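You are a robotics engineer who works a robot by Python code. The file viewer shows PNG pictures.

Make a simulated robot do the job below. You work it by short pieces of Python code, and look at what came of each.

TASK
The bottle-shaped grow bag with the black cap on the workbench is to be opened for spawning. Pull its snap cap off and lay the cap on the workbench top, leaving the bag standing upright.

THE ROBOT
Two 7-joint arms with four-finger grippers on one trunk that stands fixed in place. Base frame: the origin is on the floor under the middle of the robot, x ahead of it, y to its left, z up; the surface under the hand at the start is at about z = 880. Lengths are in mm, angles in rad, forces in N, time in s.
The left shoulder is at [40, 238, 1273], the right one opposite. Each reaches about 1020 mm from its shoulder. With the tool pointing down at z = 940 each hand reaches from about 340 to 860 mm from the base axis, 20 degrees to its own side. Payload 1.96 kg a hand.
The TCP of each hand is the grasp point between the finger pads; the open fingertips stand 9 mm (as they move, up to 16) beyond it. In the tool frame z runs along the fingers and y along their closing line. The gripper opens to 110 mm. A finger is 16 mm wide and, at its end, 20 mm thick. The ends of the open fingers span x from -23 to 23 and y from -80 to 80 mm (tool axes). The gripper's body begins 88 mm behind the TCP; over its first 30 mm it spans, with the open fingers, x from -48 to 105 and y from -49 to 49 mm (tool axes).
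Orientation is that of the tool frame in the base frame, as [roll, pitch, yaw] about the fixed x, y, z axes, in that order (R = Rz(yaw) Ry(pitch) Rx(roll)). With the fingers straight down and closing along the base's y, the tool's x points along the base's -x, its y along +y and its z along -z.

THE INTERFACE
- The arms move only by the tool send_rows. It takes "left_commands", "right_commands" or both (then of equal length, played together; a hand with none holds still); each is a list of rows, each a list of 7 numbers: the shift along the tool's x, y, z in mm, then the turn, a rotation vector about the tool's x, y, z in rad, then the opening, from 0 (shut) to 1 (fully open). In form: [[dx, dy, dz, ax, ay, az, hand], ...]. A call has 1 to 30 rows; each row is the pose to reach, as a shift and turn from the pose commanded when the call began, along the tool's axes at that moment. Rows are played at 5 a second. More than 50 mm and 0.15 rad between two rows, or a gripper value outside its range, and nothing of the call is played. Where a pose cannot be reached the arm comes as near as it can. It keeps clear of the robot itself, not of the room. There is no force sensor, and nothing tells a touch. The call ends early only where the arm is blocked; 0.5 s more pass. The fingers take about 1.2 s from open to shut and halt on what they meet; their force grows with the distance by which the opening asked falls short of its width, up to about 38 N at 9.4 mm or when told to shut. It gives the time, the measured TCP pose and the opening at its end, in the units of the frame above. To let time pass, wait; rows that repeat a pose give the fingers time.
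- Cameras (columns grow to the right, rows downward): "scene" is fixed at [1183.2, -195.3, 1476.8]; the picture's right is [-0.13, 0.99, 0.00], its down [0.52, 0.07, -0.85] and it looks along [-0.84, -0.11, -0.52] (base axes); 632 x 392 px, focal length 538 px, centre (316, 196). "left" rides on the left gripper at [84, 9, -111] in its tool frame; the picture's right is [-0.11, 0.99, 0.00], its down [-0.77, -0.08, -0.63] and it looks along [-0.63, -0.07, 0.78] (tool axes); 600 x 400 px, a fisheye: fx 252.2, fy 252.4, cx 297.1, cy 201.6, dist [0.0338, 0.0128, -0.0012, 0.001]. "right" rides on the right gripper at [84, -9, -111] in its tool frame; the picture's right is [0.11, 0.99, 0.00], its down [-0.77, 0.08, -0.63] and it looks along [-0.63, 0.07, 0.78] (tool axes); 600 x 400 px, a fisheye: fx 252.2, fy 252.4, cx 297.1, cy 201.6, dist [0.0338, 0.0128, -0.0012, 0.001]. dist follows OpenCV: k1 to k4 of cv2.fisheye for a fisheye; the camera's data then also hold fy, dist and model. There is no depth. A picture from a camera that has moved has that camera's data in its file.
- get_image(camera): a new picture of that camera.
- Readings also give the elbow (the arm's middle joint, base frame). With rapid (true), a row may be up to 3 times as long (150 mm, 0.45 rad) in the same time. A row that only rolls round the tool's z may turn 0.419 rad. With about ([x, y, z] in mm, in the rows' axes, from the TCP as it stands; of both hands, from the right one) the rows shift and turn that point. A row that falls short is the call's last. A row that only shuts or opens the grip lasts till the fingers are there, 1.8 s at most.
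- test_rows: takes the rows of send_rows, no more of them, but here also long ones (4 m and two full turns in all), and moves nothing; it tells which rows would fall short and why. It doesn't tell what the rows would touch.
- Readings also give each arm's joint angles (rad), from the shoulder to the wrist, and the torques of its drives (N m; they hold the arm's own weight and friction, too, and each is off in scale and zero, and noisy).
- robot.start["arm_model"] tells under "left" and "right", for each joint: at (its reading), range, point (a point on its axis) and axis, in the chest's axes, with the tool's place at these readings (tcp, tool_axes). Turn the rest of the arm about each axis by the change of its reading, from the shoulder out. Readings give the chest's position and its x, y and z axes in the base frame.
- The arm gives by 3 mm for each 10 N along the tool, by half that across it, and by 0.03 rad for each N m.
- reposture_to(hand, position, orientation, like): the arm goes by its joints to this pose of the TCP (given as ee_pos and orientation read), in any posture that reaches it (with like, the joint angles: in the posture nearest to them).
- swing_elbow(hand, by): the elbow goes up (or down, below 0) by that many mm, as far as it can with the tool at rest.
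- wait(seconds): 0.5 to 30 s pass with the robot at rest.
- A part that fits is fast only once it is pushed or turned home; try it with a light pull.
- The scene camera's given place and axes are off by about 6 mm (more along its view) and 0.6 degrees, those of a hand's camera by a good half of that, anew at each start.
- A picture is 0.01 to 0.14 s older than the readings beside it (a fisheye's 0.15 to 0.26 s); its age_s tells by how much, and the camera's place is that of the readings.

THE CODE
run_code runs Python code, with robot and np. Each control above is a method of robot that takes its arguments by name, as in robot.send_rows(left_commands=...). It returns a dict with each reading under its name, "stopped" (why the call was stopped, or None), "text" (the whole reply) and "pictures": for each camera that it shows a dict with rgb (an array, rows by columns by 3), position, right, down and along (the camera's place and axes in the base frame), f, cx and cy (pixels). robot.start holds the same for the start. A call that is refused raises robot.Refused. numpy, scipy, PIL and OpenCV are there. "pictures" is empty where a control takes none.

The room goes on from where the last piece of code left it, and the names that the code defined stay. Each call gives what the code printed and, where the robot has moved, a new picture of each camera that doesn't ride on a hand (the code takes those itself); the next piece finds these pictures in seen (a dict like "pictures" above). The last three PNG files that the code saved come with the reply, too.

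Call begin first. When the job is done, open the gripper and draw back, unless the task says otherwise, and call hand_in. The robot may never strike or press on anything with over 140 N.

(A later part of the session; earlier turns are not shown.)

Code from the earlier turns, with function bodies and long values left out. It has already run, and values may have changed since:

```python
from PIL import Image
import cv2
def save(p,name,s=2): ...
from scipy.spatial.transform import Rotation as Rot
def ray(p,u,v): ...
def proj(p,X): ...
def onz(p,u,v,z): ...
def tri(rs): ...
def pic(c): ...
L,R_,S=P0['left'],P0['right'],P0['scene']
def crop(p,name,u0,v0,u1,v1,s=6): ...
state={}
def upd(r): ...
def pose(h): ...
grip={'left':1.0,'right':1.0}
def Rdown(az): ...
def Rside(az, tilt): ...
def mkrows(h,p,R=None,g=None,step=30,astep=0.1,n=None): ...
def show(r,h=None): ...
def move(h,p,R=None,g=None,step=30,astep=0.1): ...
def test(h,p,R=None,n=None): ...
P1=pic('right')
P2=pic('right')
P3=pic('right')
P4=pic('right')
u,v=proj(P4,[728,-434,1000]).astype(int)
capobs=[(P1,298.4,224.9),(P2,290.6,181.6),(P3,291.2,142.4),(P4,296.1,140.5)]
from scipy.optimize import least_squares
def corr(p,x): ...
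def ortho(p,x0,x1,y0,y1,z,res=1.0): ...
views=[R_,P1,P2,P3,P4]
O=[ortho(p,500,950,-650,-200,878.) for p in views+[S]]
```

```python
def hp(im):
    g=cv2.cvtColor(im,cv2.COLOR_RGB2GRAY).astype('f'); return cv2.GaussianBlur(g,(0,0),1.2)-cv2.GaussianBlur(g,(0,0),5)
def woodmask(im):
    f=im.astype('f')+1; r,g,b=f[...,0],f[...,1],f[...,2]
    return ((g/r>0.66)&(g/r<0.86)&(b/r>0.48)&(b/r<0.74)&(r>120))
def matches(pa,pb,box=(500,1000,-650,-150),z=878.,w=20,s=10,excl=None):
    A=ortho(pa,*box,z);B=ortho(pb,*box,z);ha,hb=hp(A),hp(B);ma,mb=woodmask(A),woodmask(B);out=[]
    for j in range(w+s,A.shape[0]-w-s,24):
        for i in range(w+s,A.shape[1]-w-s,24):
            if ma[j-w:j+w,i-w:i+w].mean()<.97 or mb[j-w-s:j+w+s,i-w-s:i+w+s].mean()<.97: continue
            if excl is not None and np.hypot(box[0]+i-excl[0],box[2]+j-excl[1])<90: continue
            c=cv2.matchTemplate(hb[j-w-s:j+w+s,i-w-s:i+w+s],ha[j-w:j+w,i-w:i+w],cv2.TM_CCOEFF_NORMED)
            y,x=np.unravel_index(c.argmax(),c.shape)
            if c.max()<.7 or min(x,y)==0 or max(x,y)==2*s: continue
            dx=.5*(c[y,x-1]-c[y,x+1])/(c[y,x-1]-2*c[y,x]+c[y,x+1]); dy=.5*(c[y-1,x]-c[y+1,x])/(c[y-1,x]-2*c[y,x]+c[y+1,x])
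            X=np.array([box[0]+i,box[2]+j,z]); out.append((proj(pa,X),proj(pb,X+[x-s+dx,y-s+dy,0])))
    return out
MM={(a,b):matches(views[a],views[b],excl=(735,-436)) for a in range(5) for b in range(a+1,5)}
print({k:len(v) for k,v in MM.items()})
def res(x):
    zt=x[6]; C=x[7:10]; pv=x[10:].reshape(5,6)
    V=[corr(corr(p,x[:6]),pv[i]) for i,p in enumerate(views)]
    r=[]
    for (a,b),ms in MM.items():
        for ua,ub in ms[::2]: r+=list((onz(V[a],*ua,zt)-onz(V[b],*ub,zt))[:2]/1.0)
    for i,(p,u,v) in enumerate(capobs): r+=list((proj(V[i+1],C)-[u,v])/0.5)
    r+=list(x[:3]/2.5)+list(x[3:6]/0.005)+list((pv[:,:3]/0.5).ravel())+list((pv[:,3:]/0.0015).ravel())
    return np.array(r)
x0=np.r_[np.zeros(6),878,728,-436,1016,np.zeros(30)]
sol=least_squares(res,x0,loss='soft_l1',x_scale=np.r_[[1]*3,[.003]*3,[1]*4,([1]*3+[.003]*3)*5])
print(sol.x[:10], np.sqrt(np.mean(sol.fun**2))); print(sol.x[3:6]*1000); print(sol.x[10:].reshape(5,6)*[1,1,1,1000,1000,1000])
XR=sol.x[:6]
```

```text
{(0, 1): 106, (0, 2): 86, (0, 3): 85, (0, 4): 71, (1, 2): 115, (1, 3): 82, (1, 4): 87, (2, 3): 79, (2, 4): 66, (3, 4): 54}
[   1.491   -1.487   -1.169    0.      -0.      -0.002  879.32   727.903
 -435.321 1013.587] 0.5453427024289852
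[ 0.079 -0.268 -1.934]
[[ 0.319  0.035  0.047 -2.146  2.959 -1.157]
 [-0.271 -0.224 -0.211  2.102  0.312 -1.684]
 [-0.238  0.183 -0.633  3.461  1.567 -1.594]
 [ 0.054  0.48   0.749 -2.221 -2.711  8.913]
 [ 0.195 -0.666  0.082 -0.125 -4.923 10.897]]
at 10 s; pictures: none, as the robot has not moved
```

```python
from PIL import ImageDraw
def overlay(p,circs,C,half=60,s=6,shift=(0,0)):
    u,v=proj(p,C).astype(int); u0,v0=u-half,v-half
    im=Image.fromarray(p['rgb']).crop((u0,v0,u0+2*half,v0+2*half)).resize((2*half*s,2*half*s),Image.BICUBIC)
    im=im.point(lambda a:255*(a/255)**0.7)
    d=ImageDraw.Draw(im)
    for (c,rad,col) in circs:
        for a in np.linspace(0,2*np.pi,60):
            q=(proj(p,np.array(c)+[rad*np.cos(a),rad*np.sin(a),0])+shift+0.5-[u0,v0])*s
            d.ellipse([q[0]-1,q[1]-1,q[0]+1,q[1]+1],fill=col)
    return np.array(im)
C=np.array([728,-435.3,1013.6])
circs=[(C,17.7,'red'),(C-[0,0,17],17.7,'lime'),(C-[0,0,32],20,'cyan'),([735,-437,960],33,'blue'),([735,-437,879],33,'yellow')]
V=[corr(corr(p,XR),sol.x[10:].reshape(5,6)[i]) for i,p in enumerate(views)]
sh=np.array([171,309.3])-proj(S,C); print(sh)
Image.fromarray(np.vstack([np.hstack([overlay(S,circs,C-[0,0,50],shift=sh),overlay(V[1],circs,C-[0,0,50])]),np.hstack([overlay(V[2],circs,C-[0,0,50]),overlay(V[4],circs,C-[0,0,50])])])).save('a.png')
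```

```text
[ 1.887 -3.293]
at 10 s; pictures: a.png
```

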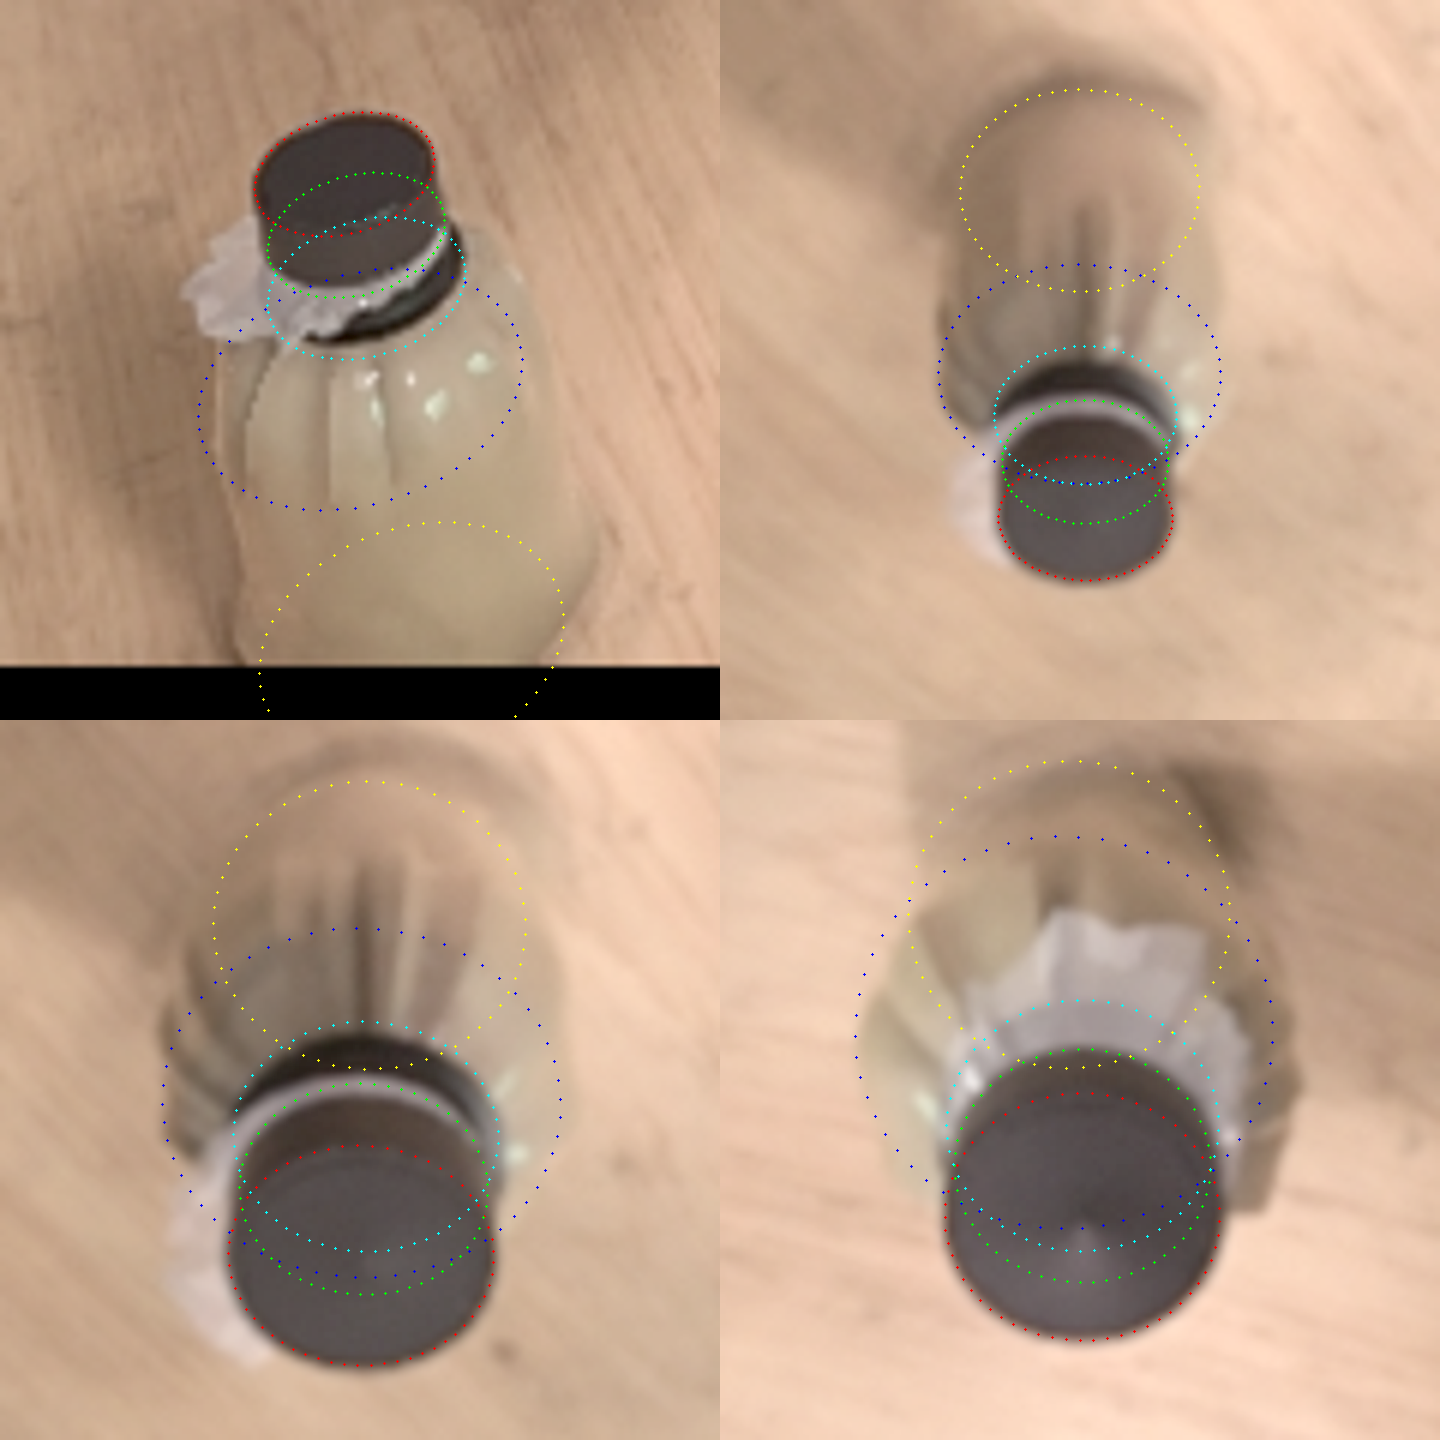

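```python
r=move('right',[728,-435.3,1045],Rdown(136),g=0.55,step=10)
r=upd(robot.wait(seconds=0.6)); show(r,'right')
P5=pic('right'); save(P5,'right.png'); S5=pic('scene')
crop(S5,'a.png',110,250,240,380,7)
pc=corr(P5,XR)
Image.fromarray(overlay(pc,circs[:2]+[(pose('right')[0],1,'white')],C,half=90,s=5)).save('b.png')
```

```text
right t 10.9 [726.7, -435.9, 1044.6] [-3.141, 0.003, -0.769] open 61.4 elbow [470.3, -226.5, 1373.4] 
   q [1.841, -0.086, 2.197, 1.045, 0.586, 1.456, -0.422] tau [29.77, -1.48, -8.39, -6.18, 0.3, -0.09, -0.02]
right t 11.5 [726.8, -436.0, 1044.3] [-3.141, 0.002, -0.769] open 61.4 elbow [470.3, -226.5, 1373.4] 
   q [1.841, -0.086, 2.197, 1.047, 0.586, 1.454, -0.422] tau [29.88, -1.38, -8.69, -6.98, 0.19, 0.1, -0.01]
at 11 s; pictures: scene, right.png, a.png, b.png
```

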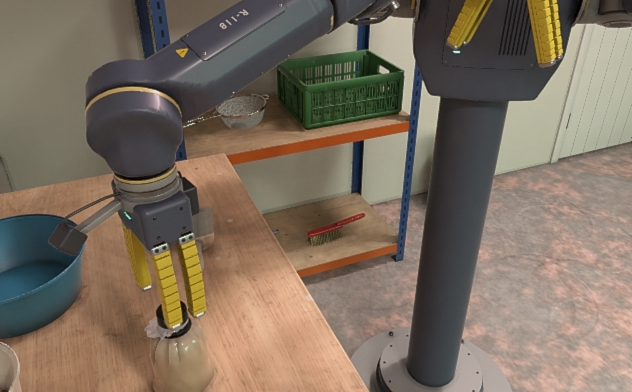

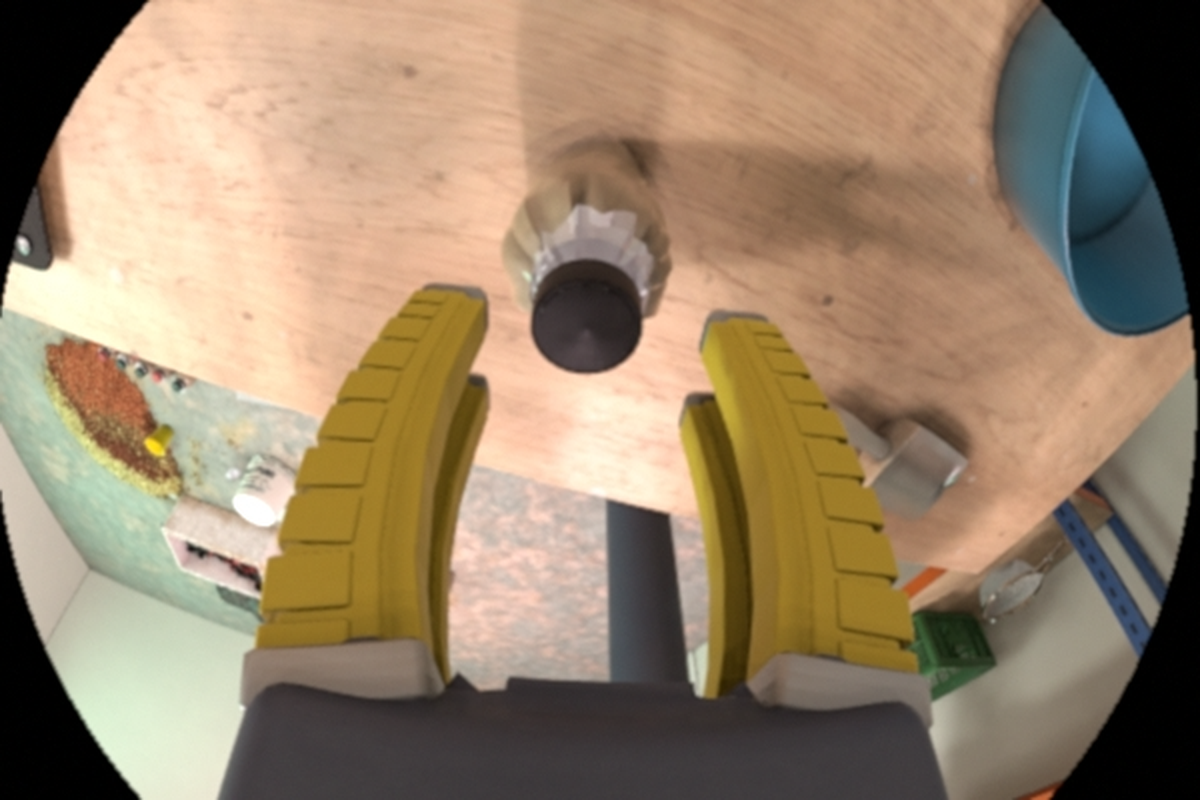

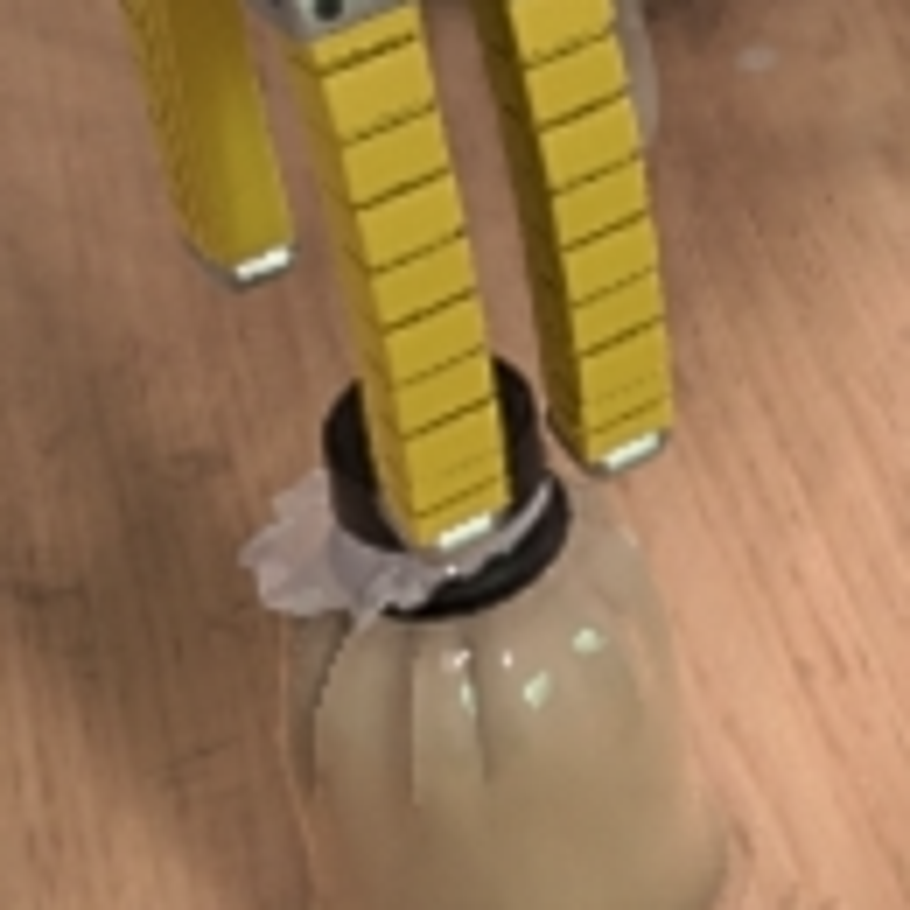

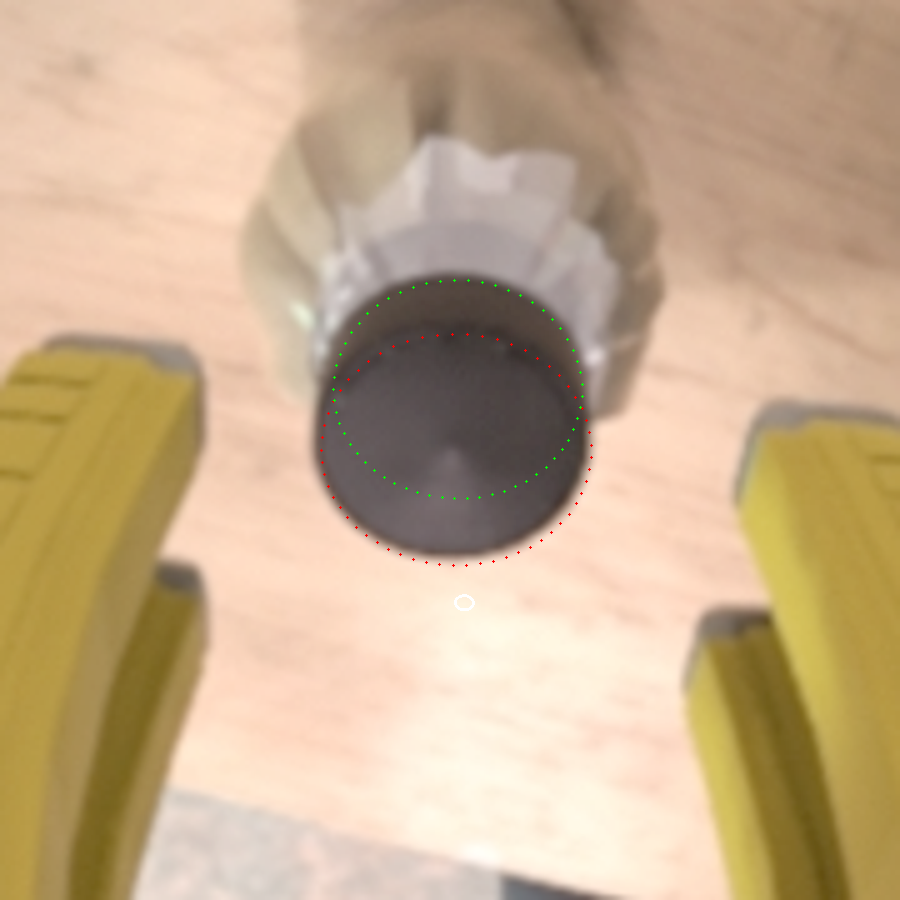

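```python
r=move('right',[728.3,-435.5,1014.0],Rdown(136),step=7)
r=upd(robot.wait(seconds=0.5)); show(r,'right')
P6=pic('right'); S6=pic('scene')
crop(S6,'a.png',110,250,240,380,7)
pc=corr(P6,XR)
Image.fromarray(overlay(pc,circs[:2]+[(pose('right')[0],1,'white')],C,half=90,s=5)).save('b.png')
```

```text
right t 12.8 [728.9, -435.8, 1012.8] [3.14, 0.003, -0.769] open 61.4 elbow [474.1, -230.8, 1354.7] 
   q [1.796, -0.082, 2.201, 1.035, 0.627, 1.415, -0.41] tau [30.25, -1.44, -8.53, -5.84, 0.31, 0.0, -0.05]
right t 13.3 [728.8, -435.7, 1013.2] [-3.141, 0.002, -0.769] open 61.4 elbow [474.1, -230.8, 1354.7] 
   q [1.796, -0.082, 2.201, 1.035, 0.627, 1.415, -0.41] tau [30.16, -1.61, -8.43, -6.4, 0.22, 0.05, -0.04]
at 13 s; pictures: scene, a.png, b.png
```

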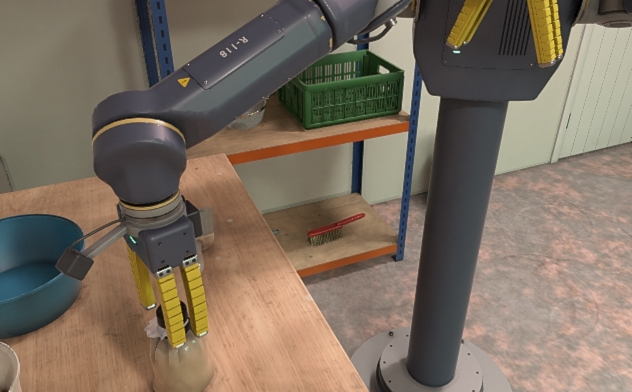

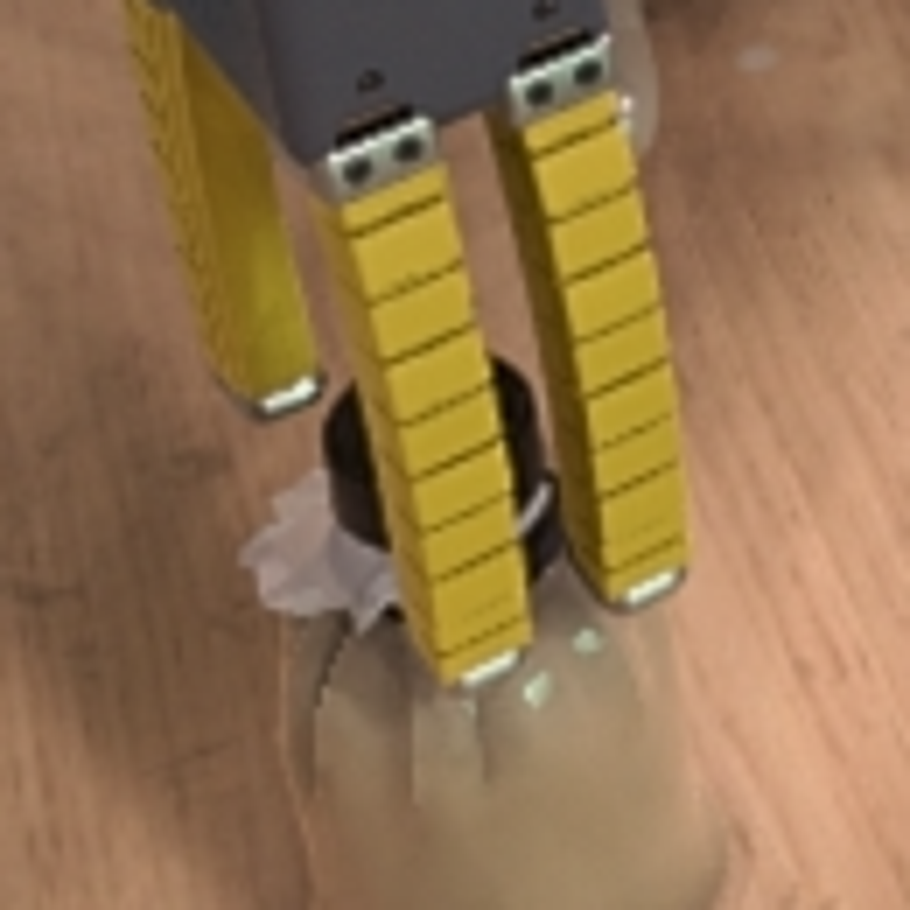

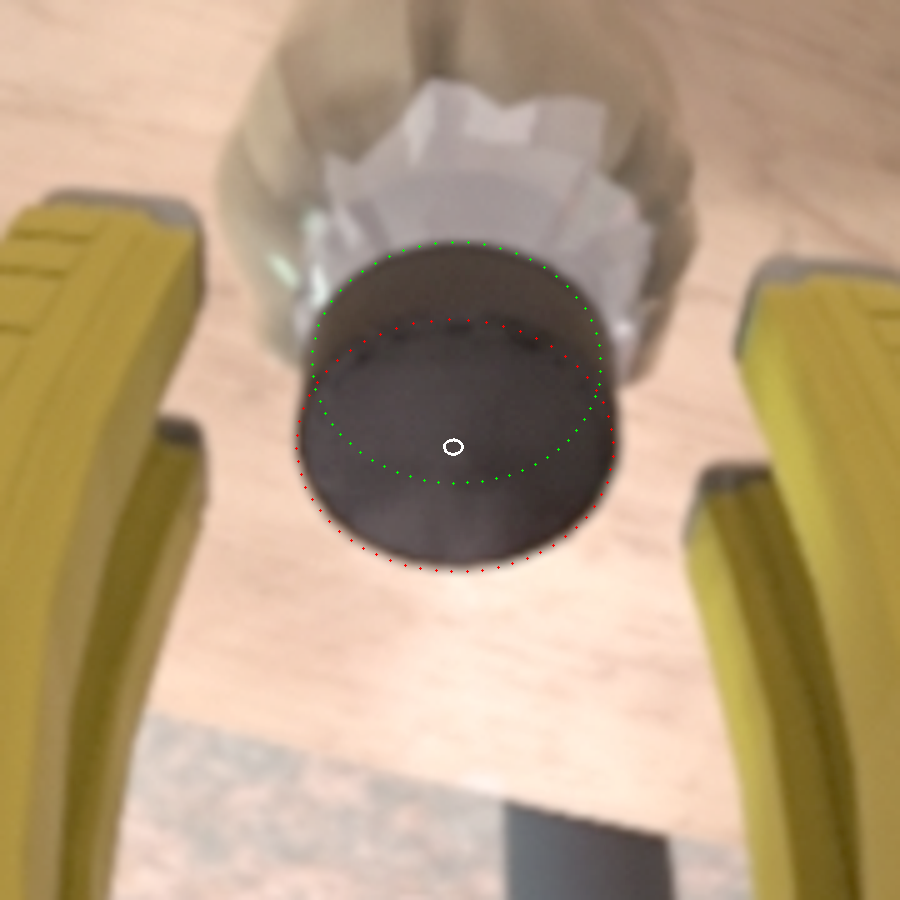

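```python
def rel(h,dw,g=None,n=1,hold=0):
    p0,R0=pose(h); d=R0.T@np.array(dw,float)
    if g is not None: grip[h]=g
    rows=[[*map(float,d*i/n),0,0,0,float(grip[h])] for i in range(1,n+1)]; rows+= [rows[-1]]*hold
    r=upd(robot.send_rows(**{h+'_commands':rows})); show(r,h); return r
def setgrip(h,gs):
    r=upd(robot.send_rows(**{h+'_commands':[[0,0,0,0,0,0,float(g)] for g in gs]})); grip[h]=gs[-1]; show(r,h); return r
rel('right',[0,0,1.0],g=0.42,hold=1)
setgrip('right',[0.37,0.33,0.29,0.25,0.2,0.2])
P7=pic('right'); S7=pic('scene')
crop(S7,'a.png',110,250,240,380,7)
pc=corr(P7,XR)
Image.fromarray(overlay(pc,circs[:2]+[(pose('right')[0],1,'white')],C,half=90,s=5)).save('b.png')
```

```text
right t 14.0 [727.9, -436.7, 1016.0] [-3.141, 0.002, -0.769] open 48.1 elbow [476.1, -230.5, 1352.1] 
   q [1.798, -0.082, 2.201, 1.035, 0.627, 1.417, -0.412] tau [29.68, -1.12, -8.55, -6.45, 0.22, 0.01, -0.03]
right t 15.5 [727.9, -436.8, 1016.5] [3.14, 0.002, -0.769] open 26.4 elbow [478.8, -229.6, 1355.5] 
   q [1.798, -0.082, 2.199, 1.035, 0.625, 1.419, -0.41] tau [29.1, -1.04, -8.25, -6.33, 0.05, 0.17, -0.05]
at 16 s; pictures: scene, a.png, b.png
```

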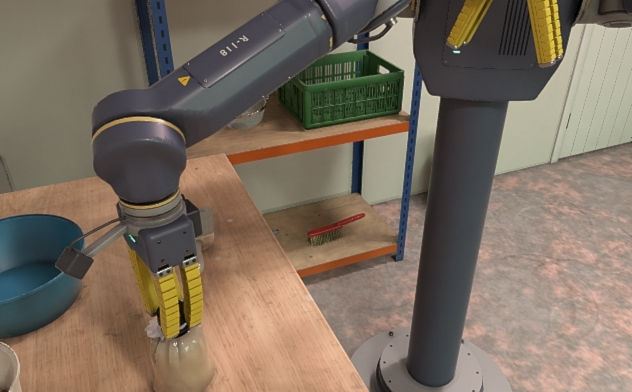

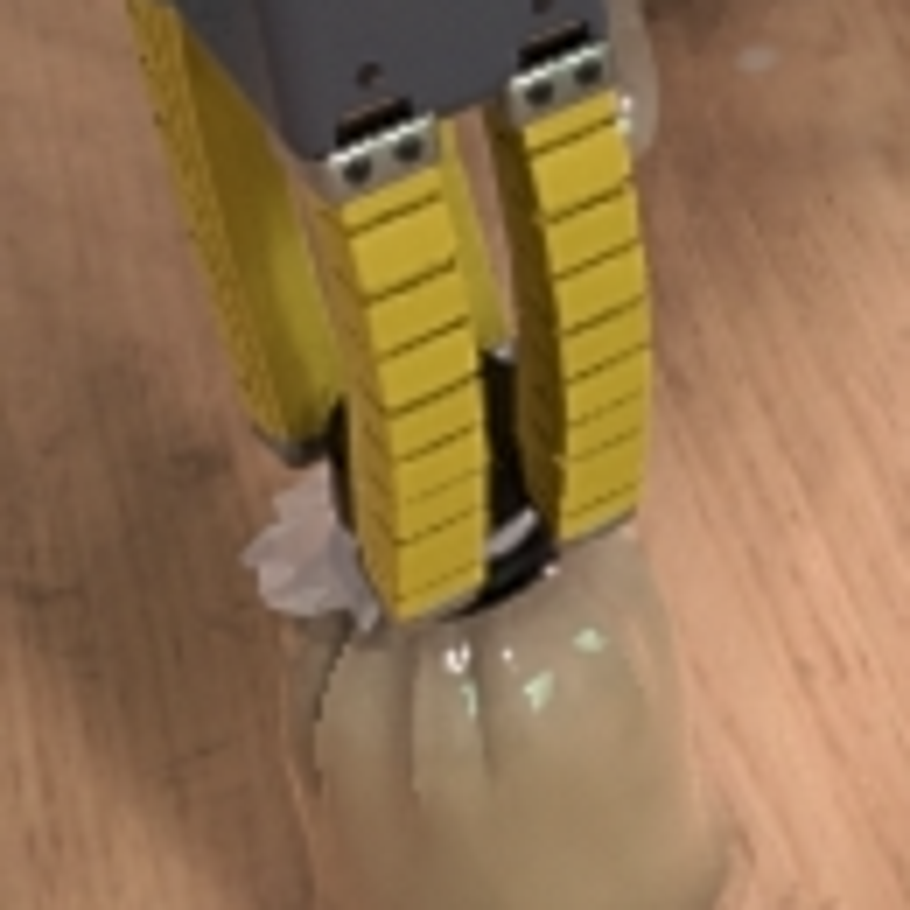

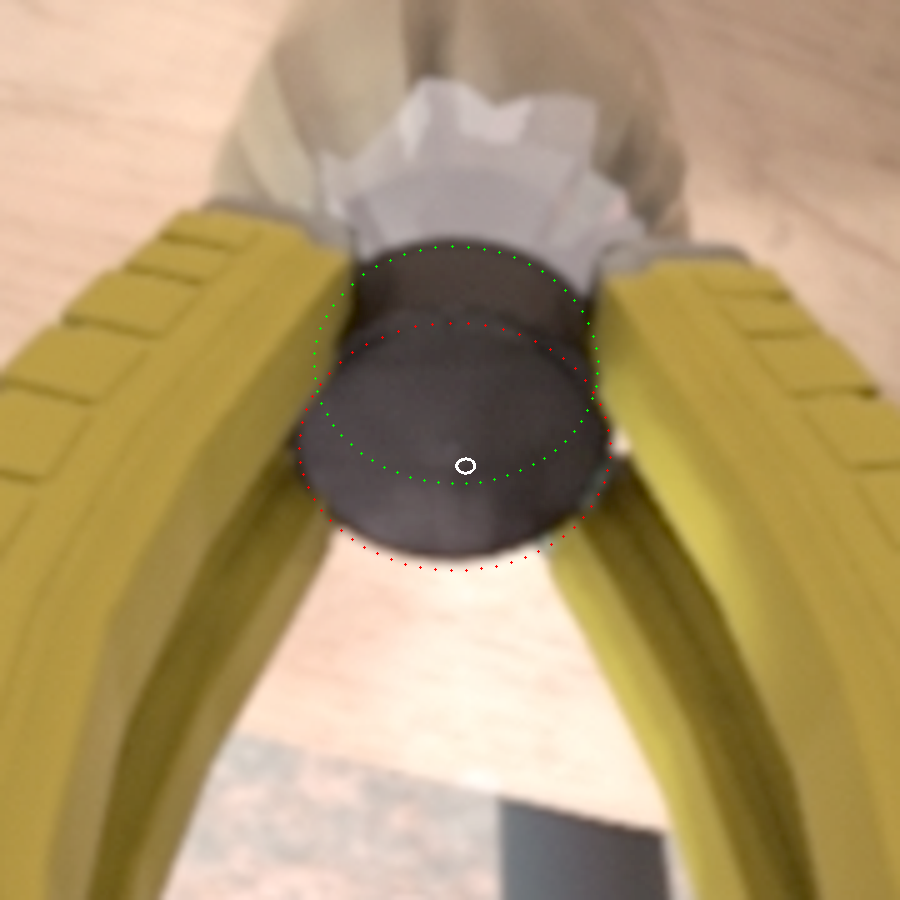

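```python
setgrip('right',[0.1,0.1])
tau0=state['right_joint torques']
rel('right',[0,0,7.0],n=5,hold=1)
P8=pic('right'); S8=pic('scene')
crop(S8,'a.png',110,262,240,392,7)
pc=corr(P8,XR)
Image.fromarray(overlay(pc,circs[:2]+[(pose('right')[0],1,'white')],C,half=110,s=4)).save('b.png')
```

```text
right t 16.5 [728.1, -435.7, 1015.8] [3.138, 0.002, -0.769] open 24.6 elbow [478.8, -229.6, 1355.5] 
   q [1.798, -0.082, 2.199, 1.033, 0.623, 1.421, -0.41] tau [28.44, -0.39, -7.3, -5.56, 0.25, 0.12, -0.02]
right t 17.8 [728.9, -435.6, 1021.8] [-3.137, -0.001, -0.768] open 23.6 elbow [475.6, -227.6, 1358.2] 
   q [1.806, -0.084, 2.199, 1.042, 0.627, 1.419, -0.417] tau [31.51, -1.03, -9.67, -7.71, 0.06, 0.13, 0.04]
at 18 s; pictures: scene, a.png, b.png
```

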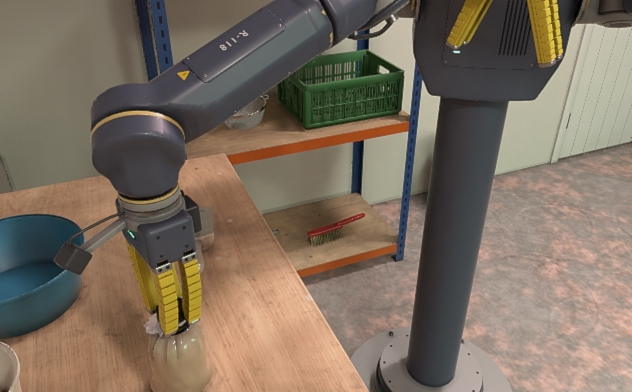

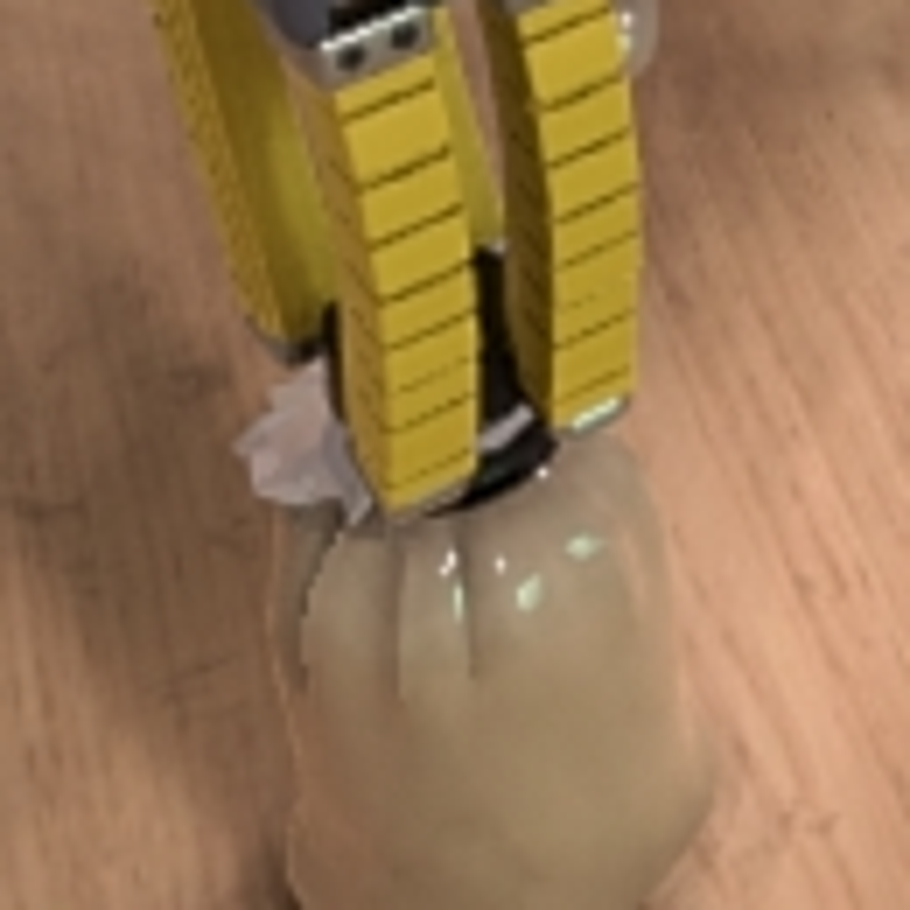

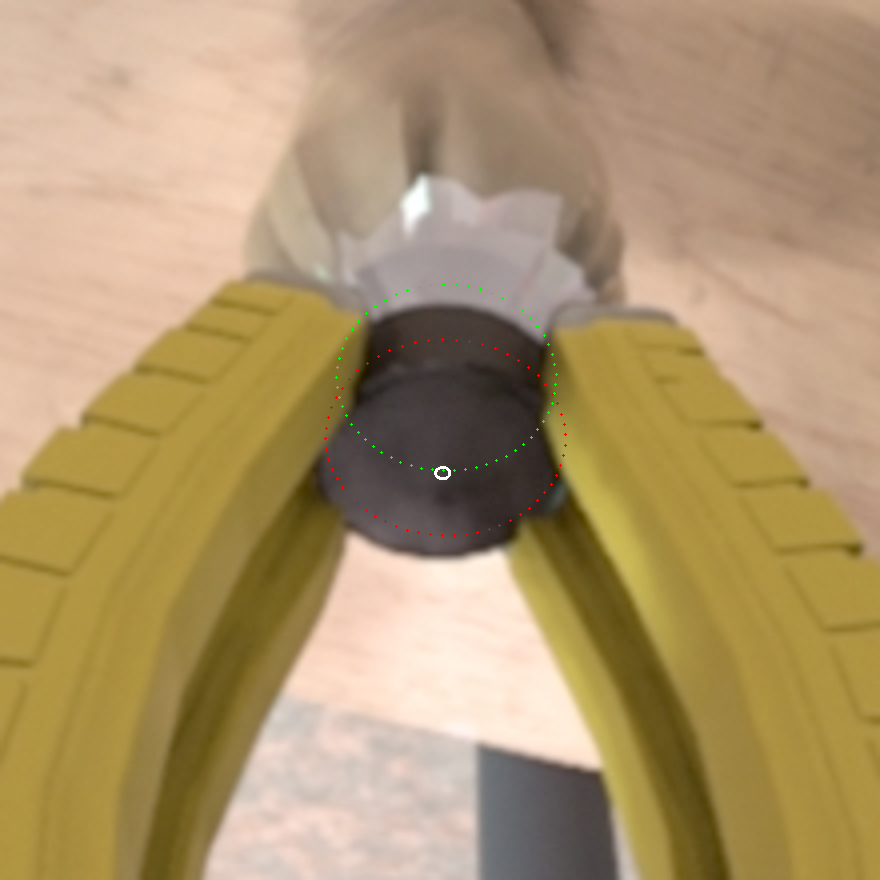

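```python
a=np.radians(136); D=np.array([np.cos(a),np.sin(a),0])
rel('right',[0,0,3.0],n=2)
rel('right',D*62,n=12,hold=1)
S9=pic('scene'); crop(S9,'a.png',120,240,270,392,6)
rel('right',[0,0,-9.5],n=7,hold=1)
P9=pic('right'); S9=pic('scene')
crop(S9,'b.png',120,240,270,392,6); save(P9,'right.png')
```

```text
right t 18.6 [728.4, -436.6, 1024.9] [-3.137, -0.001, -0.768] open 23.2 elbow [474.1, -228.3, 1360.1] 
   q [1.812, -0.086, 2.196, 1.042, 0.623, 1.426, -0.417] tau [31.33, -1.48, -9.42, -7.63, 0.08, 0.12, -0.03]
right t 21.6 [685.0, -394.1, 1025.9] [3.14, 0.001, -0.767] open 12.3 elbow [462.4, -169.4, 1388.4] 
   q [1.89, -0.215, 2.241, 1.319, 0.7, 1.311, -0.475] tau [28.27, 0.0, -9.83, -6.28, 0.11, 0.15, -0.06]
right t 23.3 [684.3, -392.9, 1015.6] [3.14, 0.003, -0.767] open 12.3 elbow [465.4, -171.3, 1385.2] 
   q [1.878, -0.215, 2.243, 1.321, 0.714, 1.299, -0.476] tau [28.72, 0.12, -9.93, -5.91, 0.22, 0.04, -0.04]
at 23 s; pictures: scene, a.png, b.png, right.png
```

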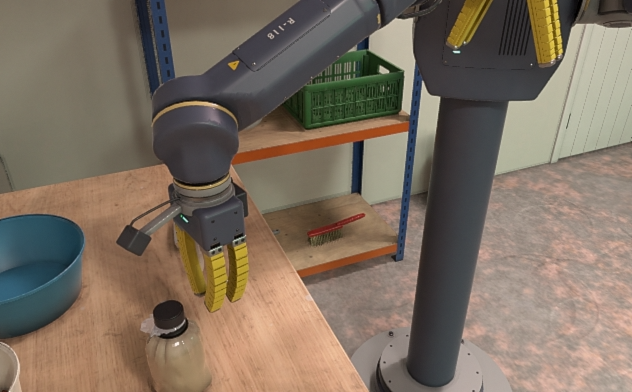

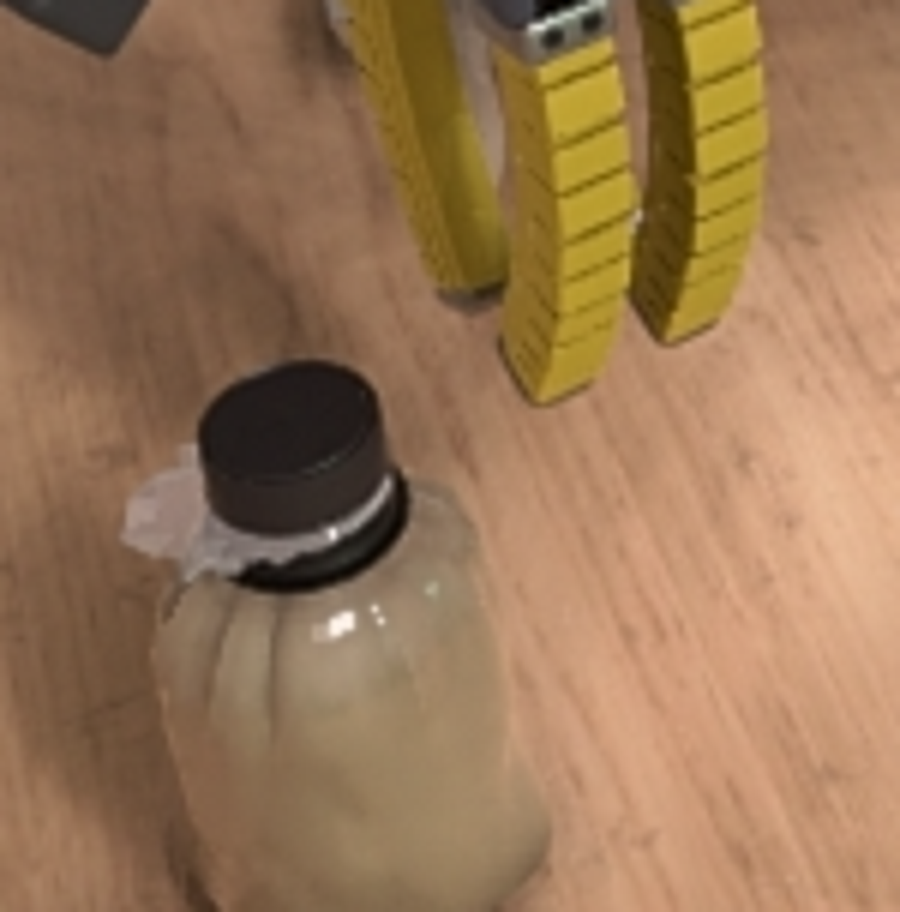

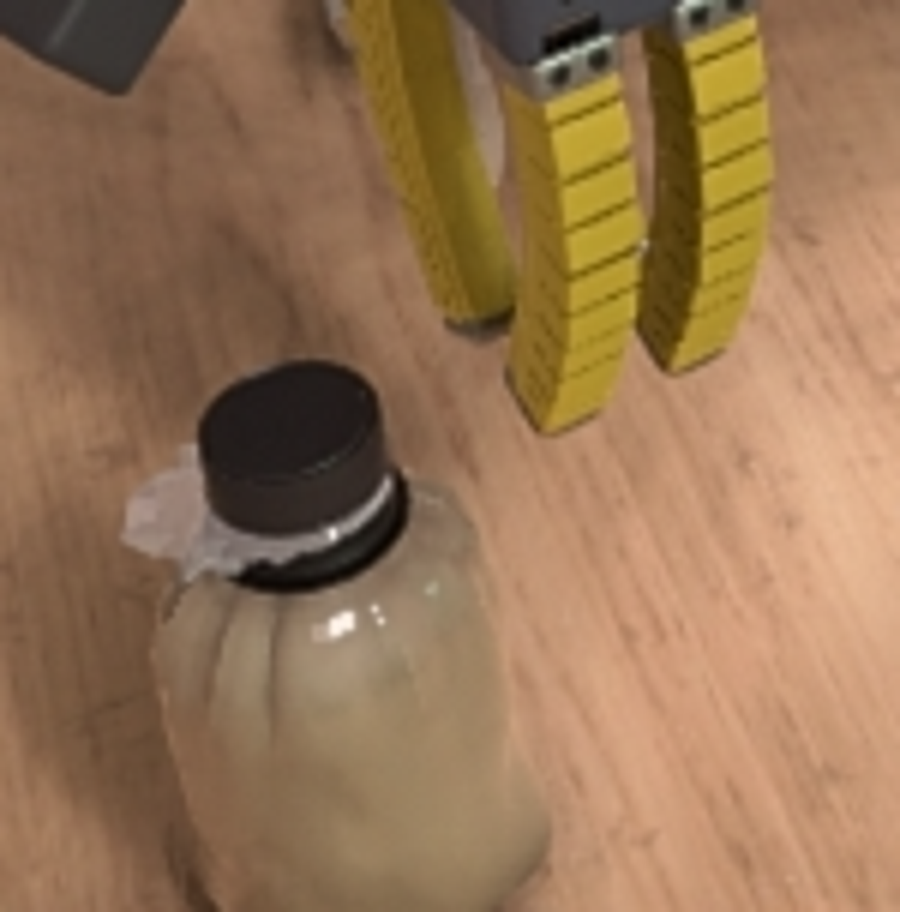

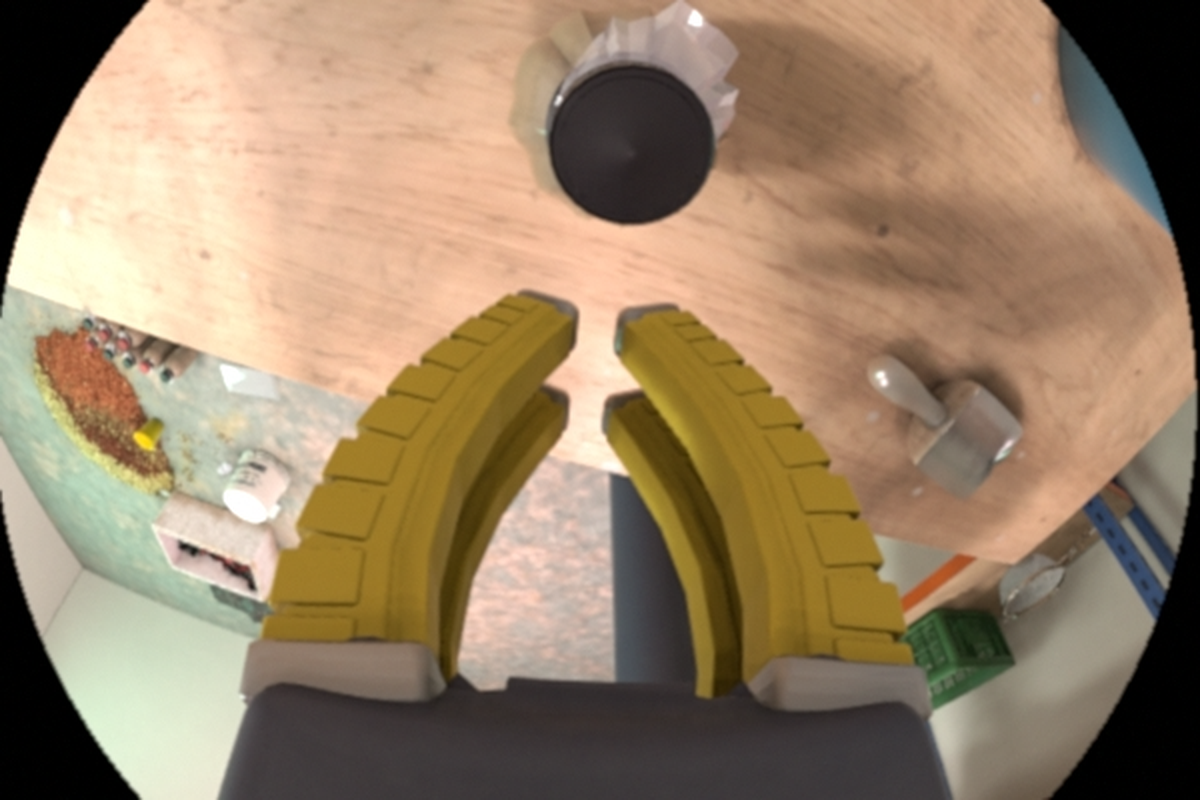

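```python
def toolcam(p,h='right'):
    p0,R0=pose(h); q=dict(p); q['position']=R0.T@(p['position']-p0)
    for k in('right','down','along'): q[k]=R0.T@p[k]
    return q
T9=toolcam(corr(P9,XR)); print(T9['position'])
def onx(p,u,v,x):
    o,d=ray(p,u,v); return o+d*(x-o[0])/d[0]
for (u,v,x) in [(577,310,23),(574,347,7),(568,395,-7),(565,425,-23),(621,312,23),(616,355,7),(607,398,-7),(603,432,-23),(525,291,23),(675,304,23)]:
    print(u,v,onx(T9,u/2-.5,v/2-.5,x))
crop(P9,'a.png',240,125,360,245,8)
crop(P7,'b.png',220,130,370,250,8)
crop(P8,'c.png',220,130,370,250,8)
```

```text
[  85.69    -8.658 -113.243]
577 310 [23.    -6.847  3.193]
574 347 [ 7.    -6.557 10.273]
568 395 [-7.    -7.051  5.473]
565 425 [-23.     -7.073  10.036]
621 312 [23.     4.758  4.396]
616 355 [7.    5.629 8.029]
607 398 [-7.     4.671  5.612]
603 432 [-23.      5.356   8.121]
525 291 [ 23.   -21.46  11.66]
675 304 [23.    20.455 12.573]
at 23 s; pictures: a.png, b.png, c.png
```

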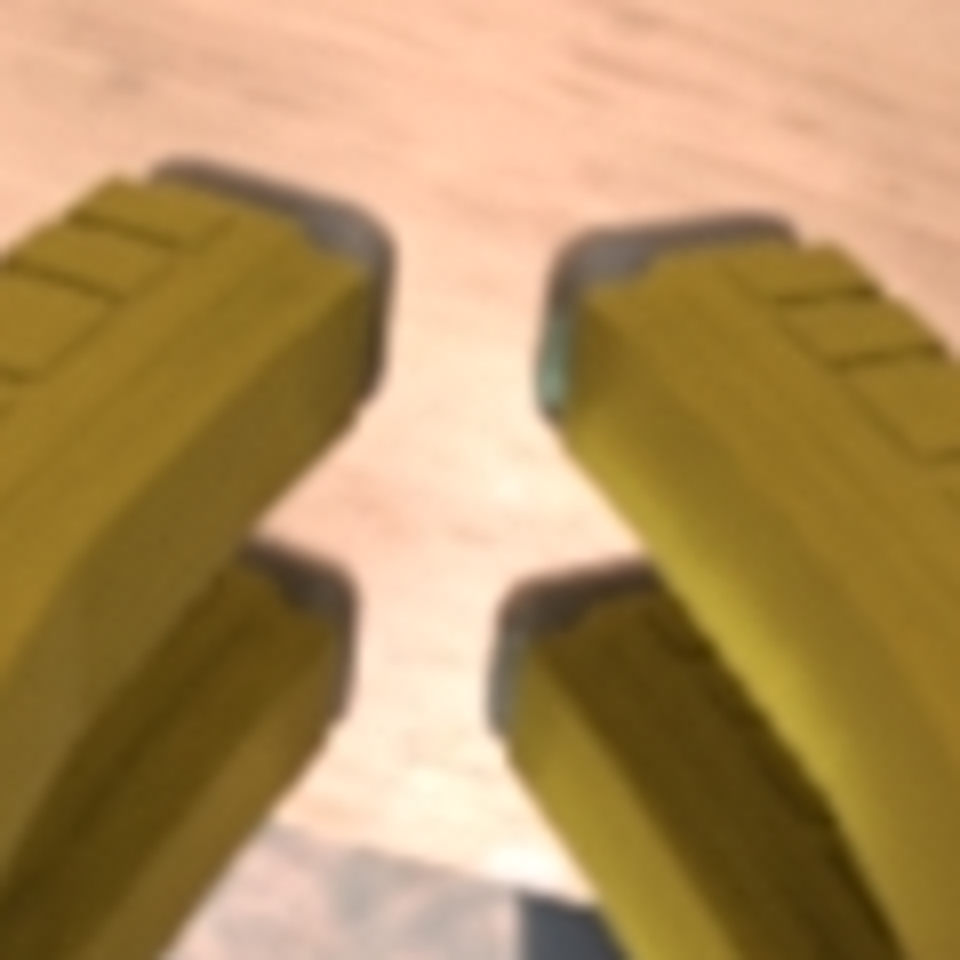

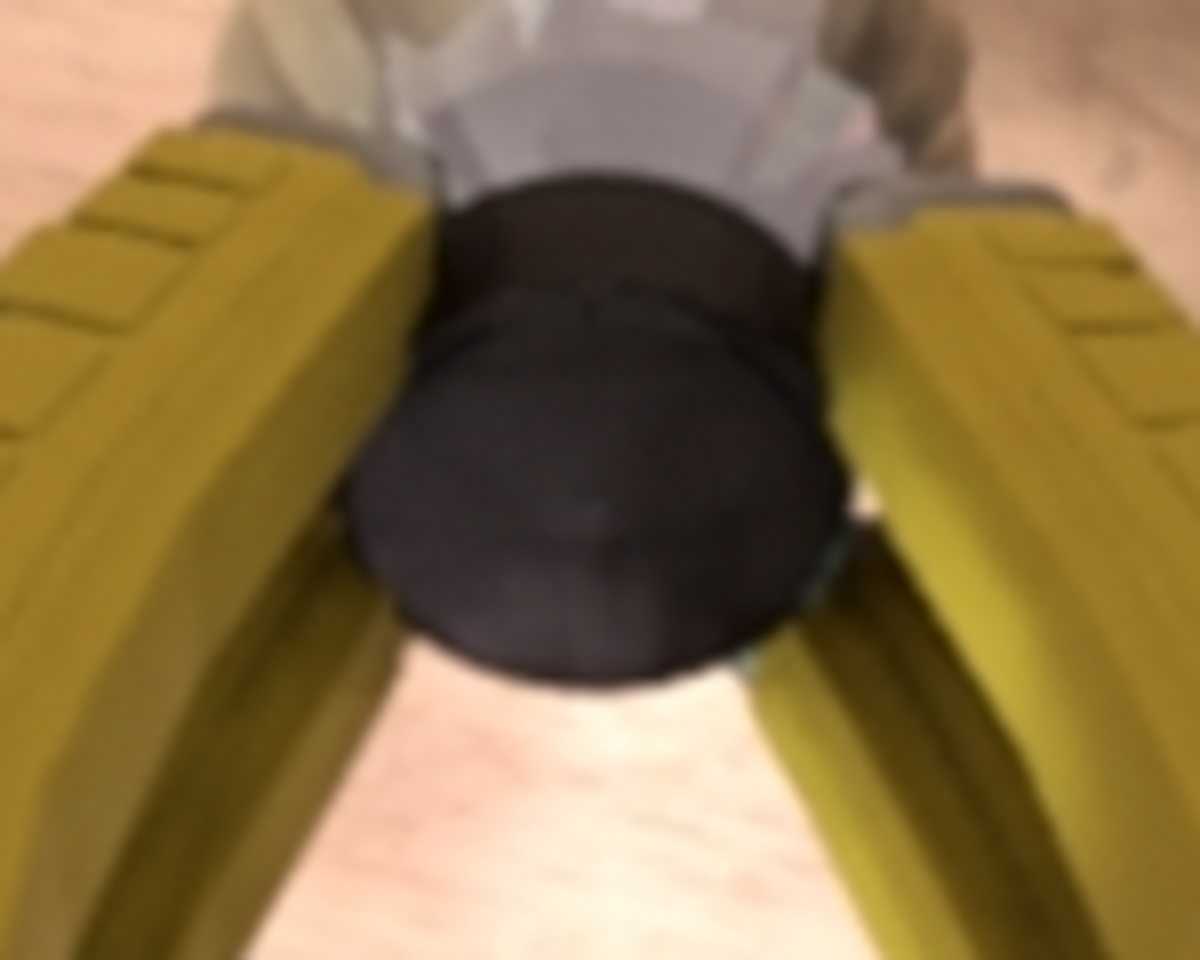

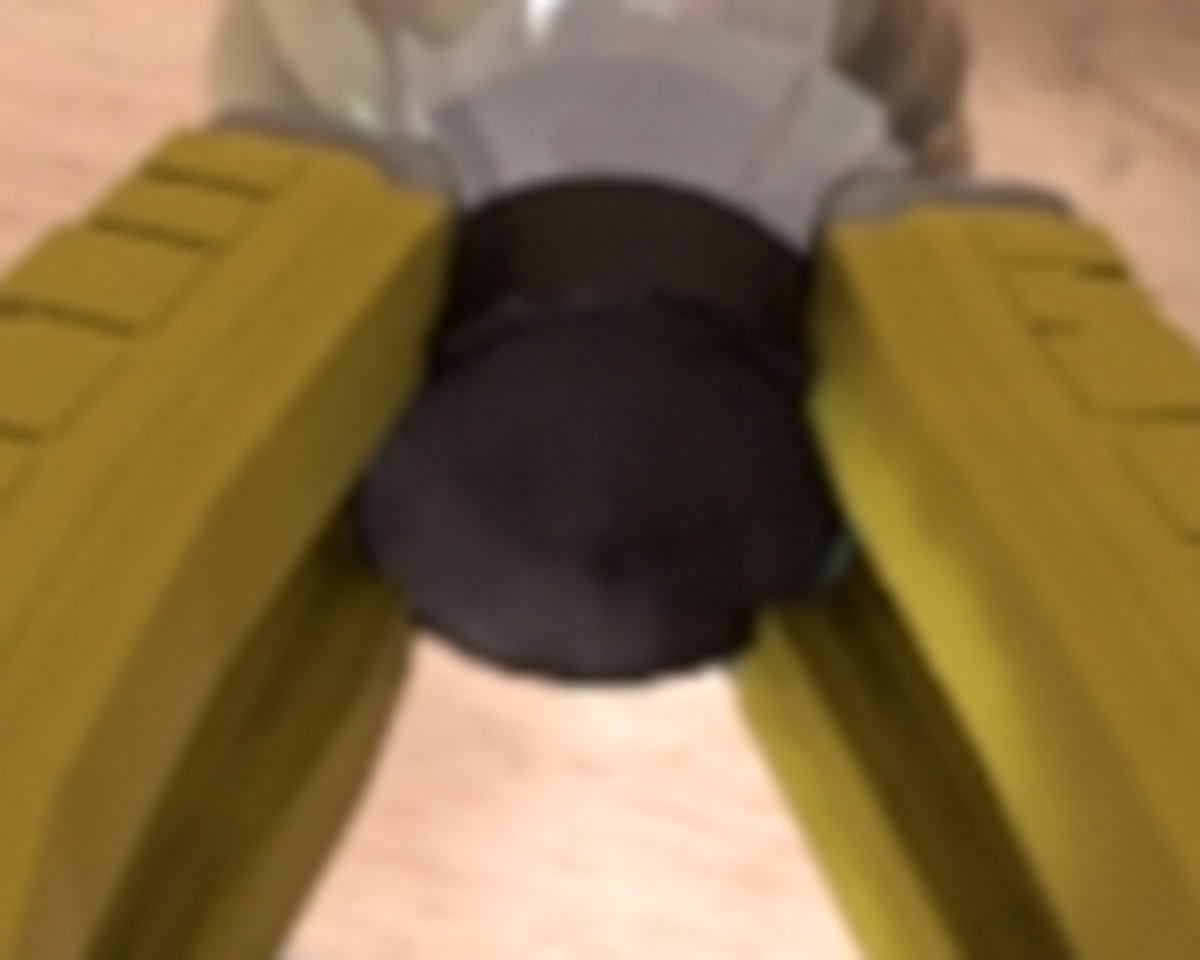

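```python
for (u,v,x) in [(440,660,23),(748,680,23),(438,560,23),(748,580,23)]:
    print(u,v,onx(T9,u/2-.5,v/2-.5,x))
print('cap',onz(corr(P9,XR),315,75,1013.6))
r=move('right',[672,-381,1090],Rdown(136),step=15)
setgrip('right',[1.0])
P10=pic('right'); pc=corr(P10,XR); save(P10,'right.png')
O1=ortho(pc,670,790,-500,-380,945.,0.15); O2=ortho(pc,670,790,-500,-380,1013.6,0.15)
Image.fromarray(np.hstack([O1,O2])).save('a.png'); print(pc['position'])
```

```text
440 660 [ 23.    -21.722 -89.185]
748 680 [ 23.     18.271 -90.356]
438 560 [ 23.    -24.846 -73.976]
748 580 [ 23.     21.217 -74.372]
cap [ 730.542 -439.328 1013.6  ]
right t 25.0 [673.6, -381.0, 1090.7] [3.142, -0.004, -0.768] open 12.3 elbow [444.2, -148.4, 1438.7] 
   q [2.004, -0.258, 2.231, 1.393, 0.632, 1.374, -0.496] tau [27.18, 0.12, -10.04, -6.96, 0.11, 0.16, -0.02]
right t 26.8 [673.6, -381.1, 1090.5] [3.14, -0.004, -0.768] open 109.6 elbow [443.5, -148.1, 1438.3] 
   q [2.004, -0.258, 2.231, 1.391, 0.63, 1.374, -0.496] tau [27.55, -0.05, -9.95, -6.27, 0.21, 0.05, -0.03]
[ 736.475 -434.539 1202.78 ]
at 27 s; pictures: scene, right.png, a.png
```

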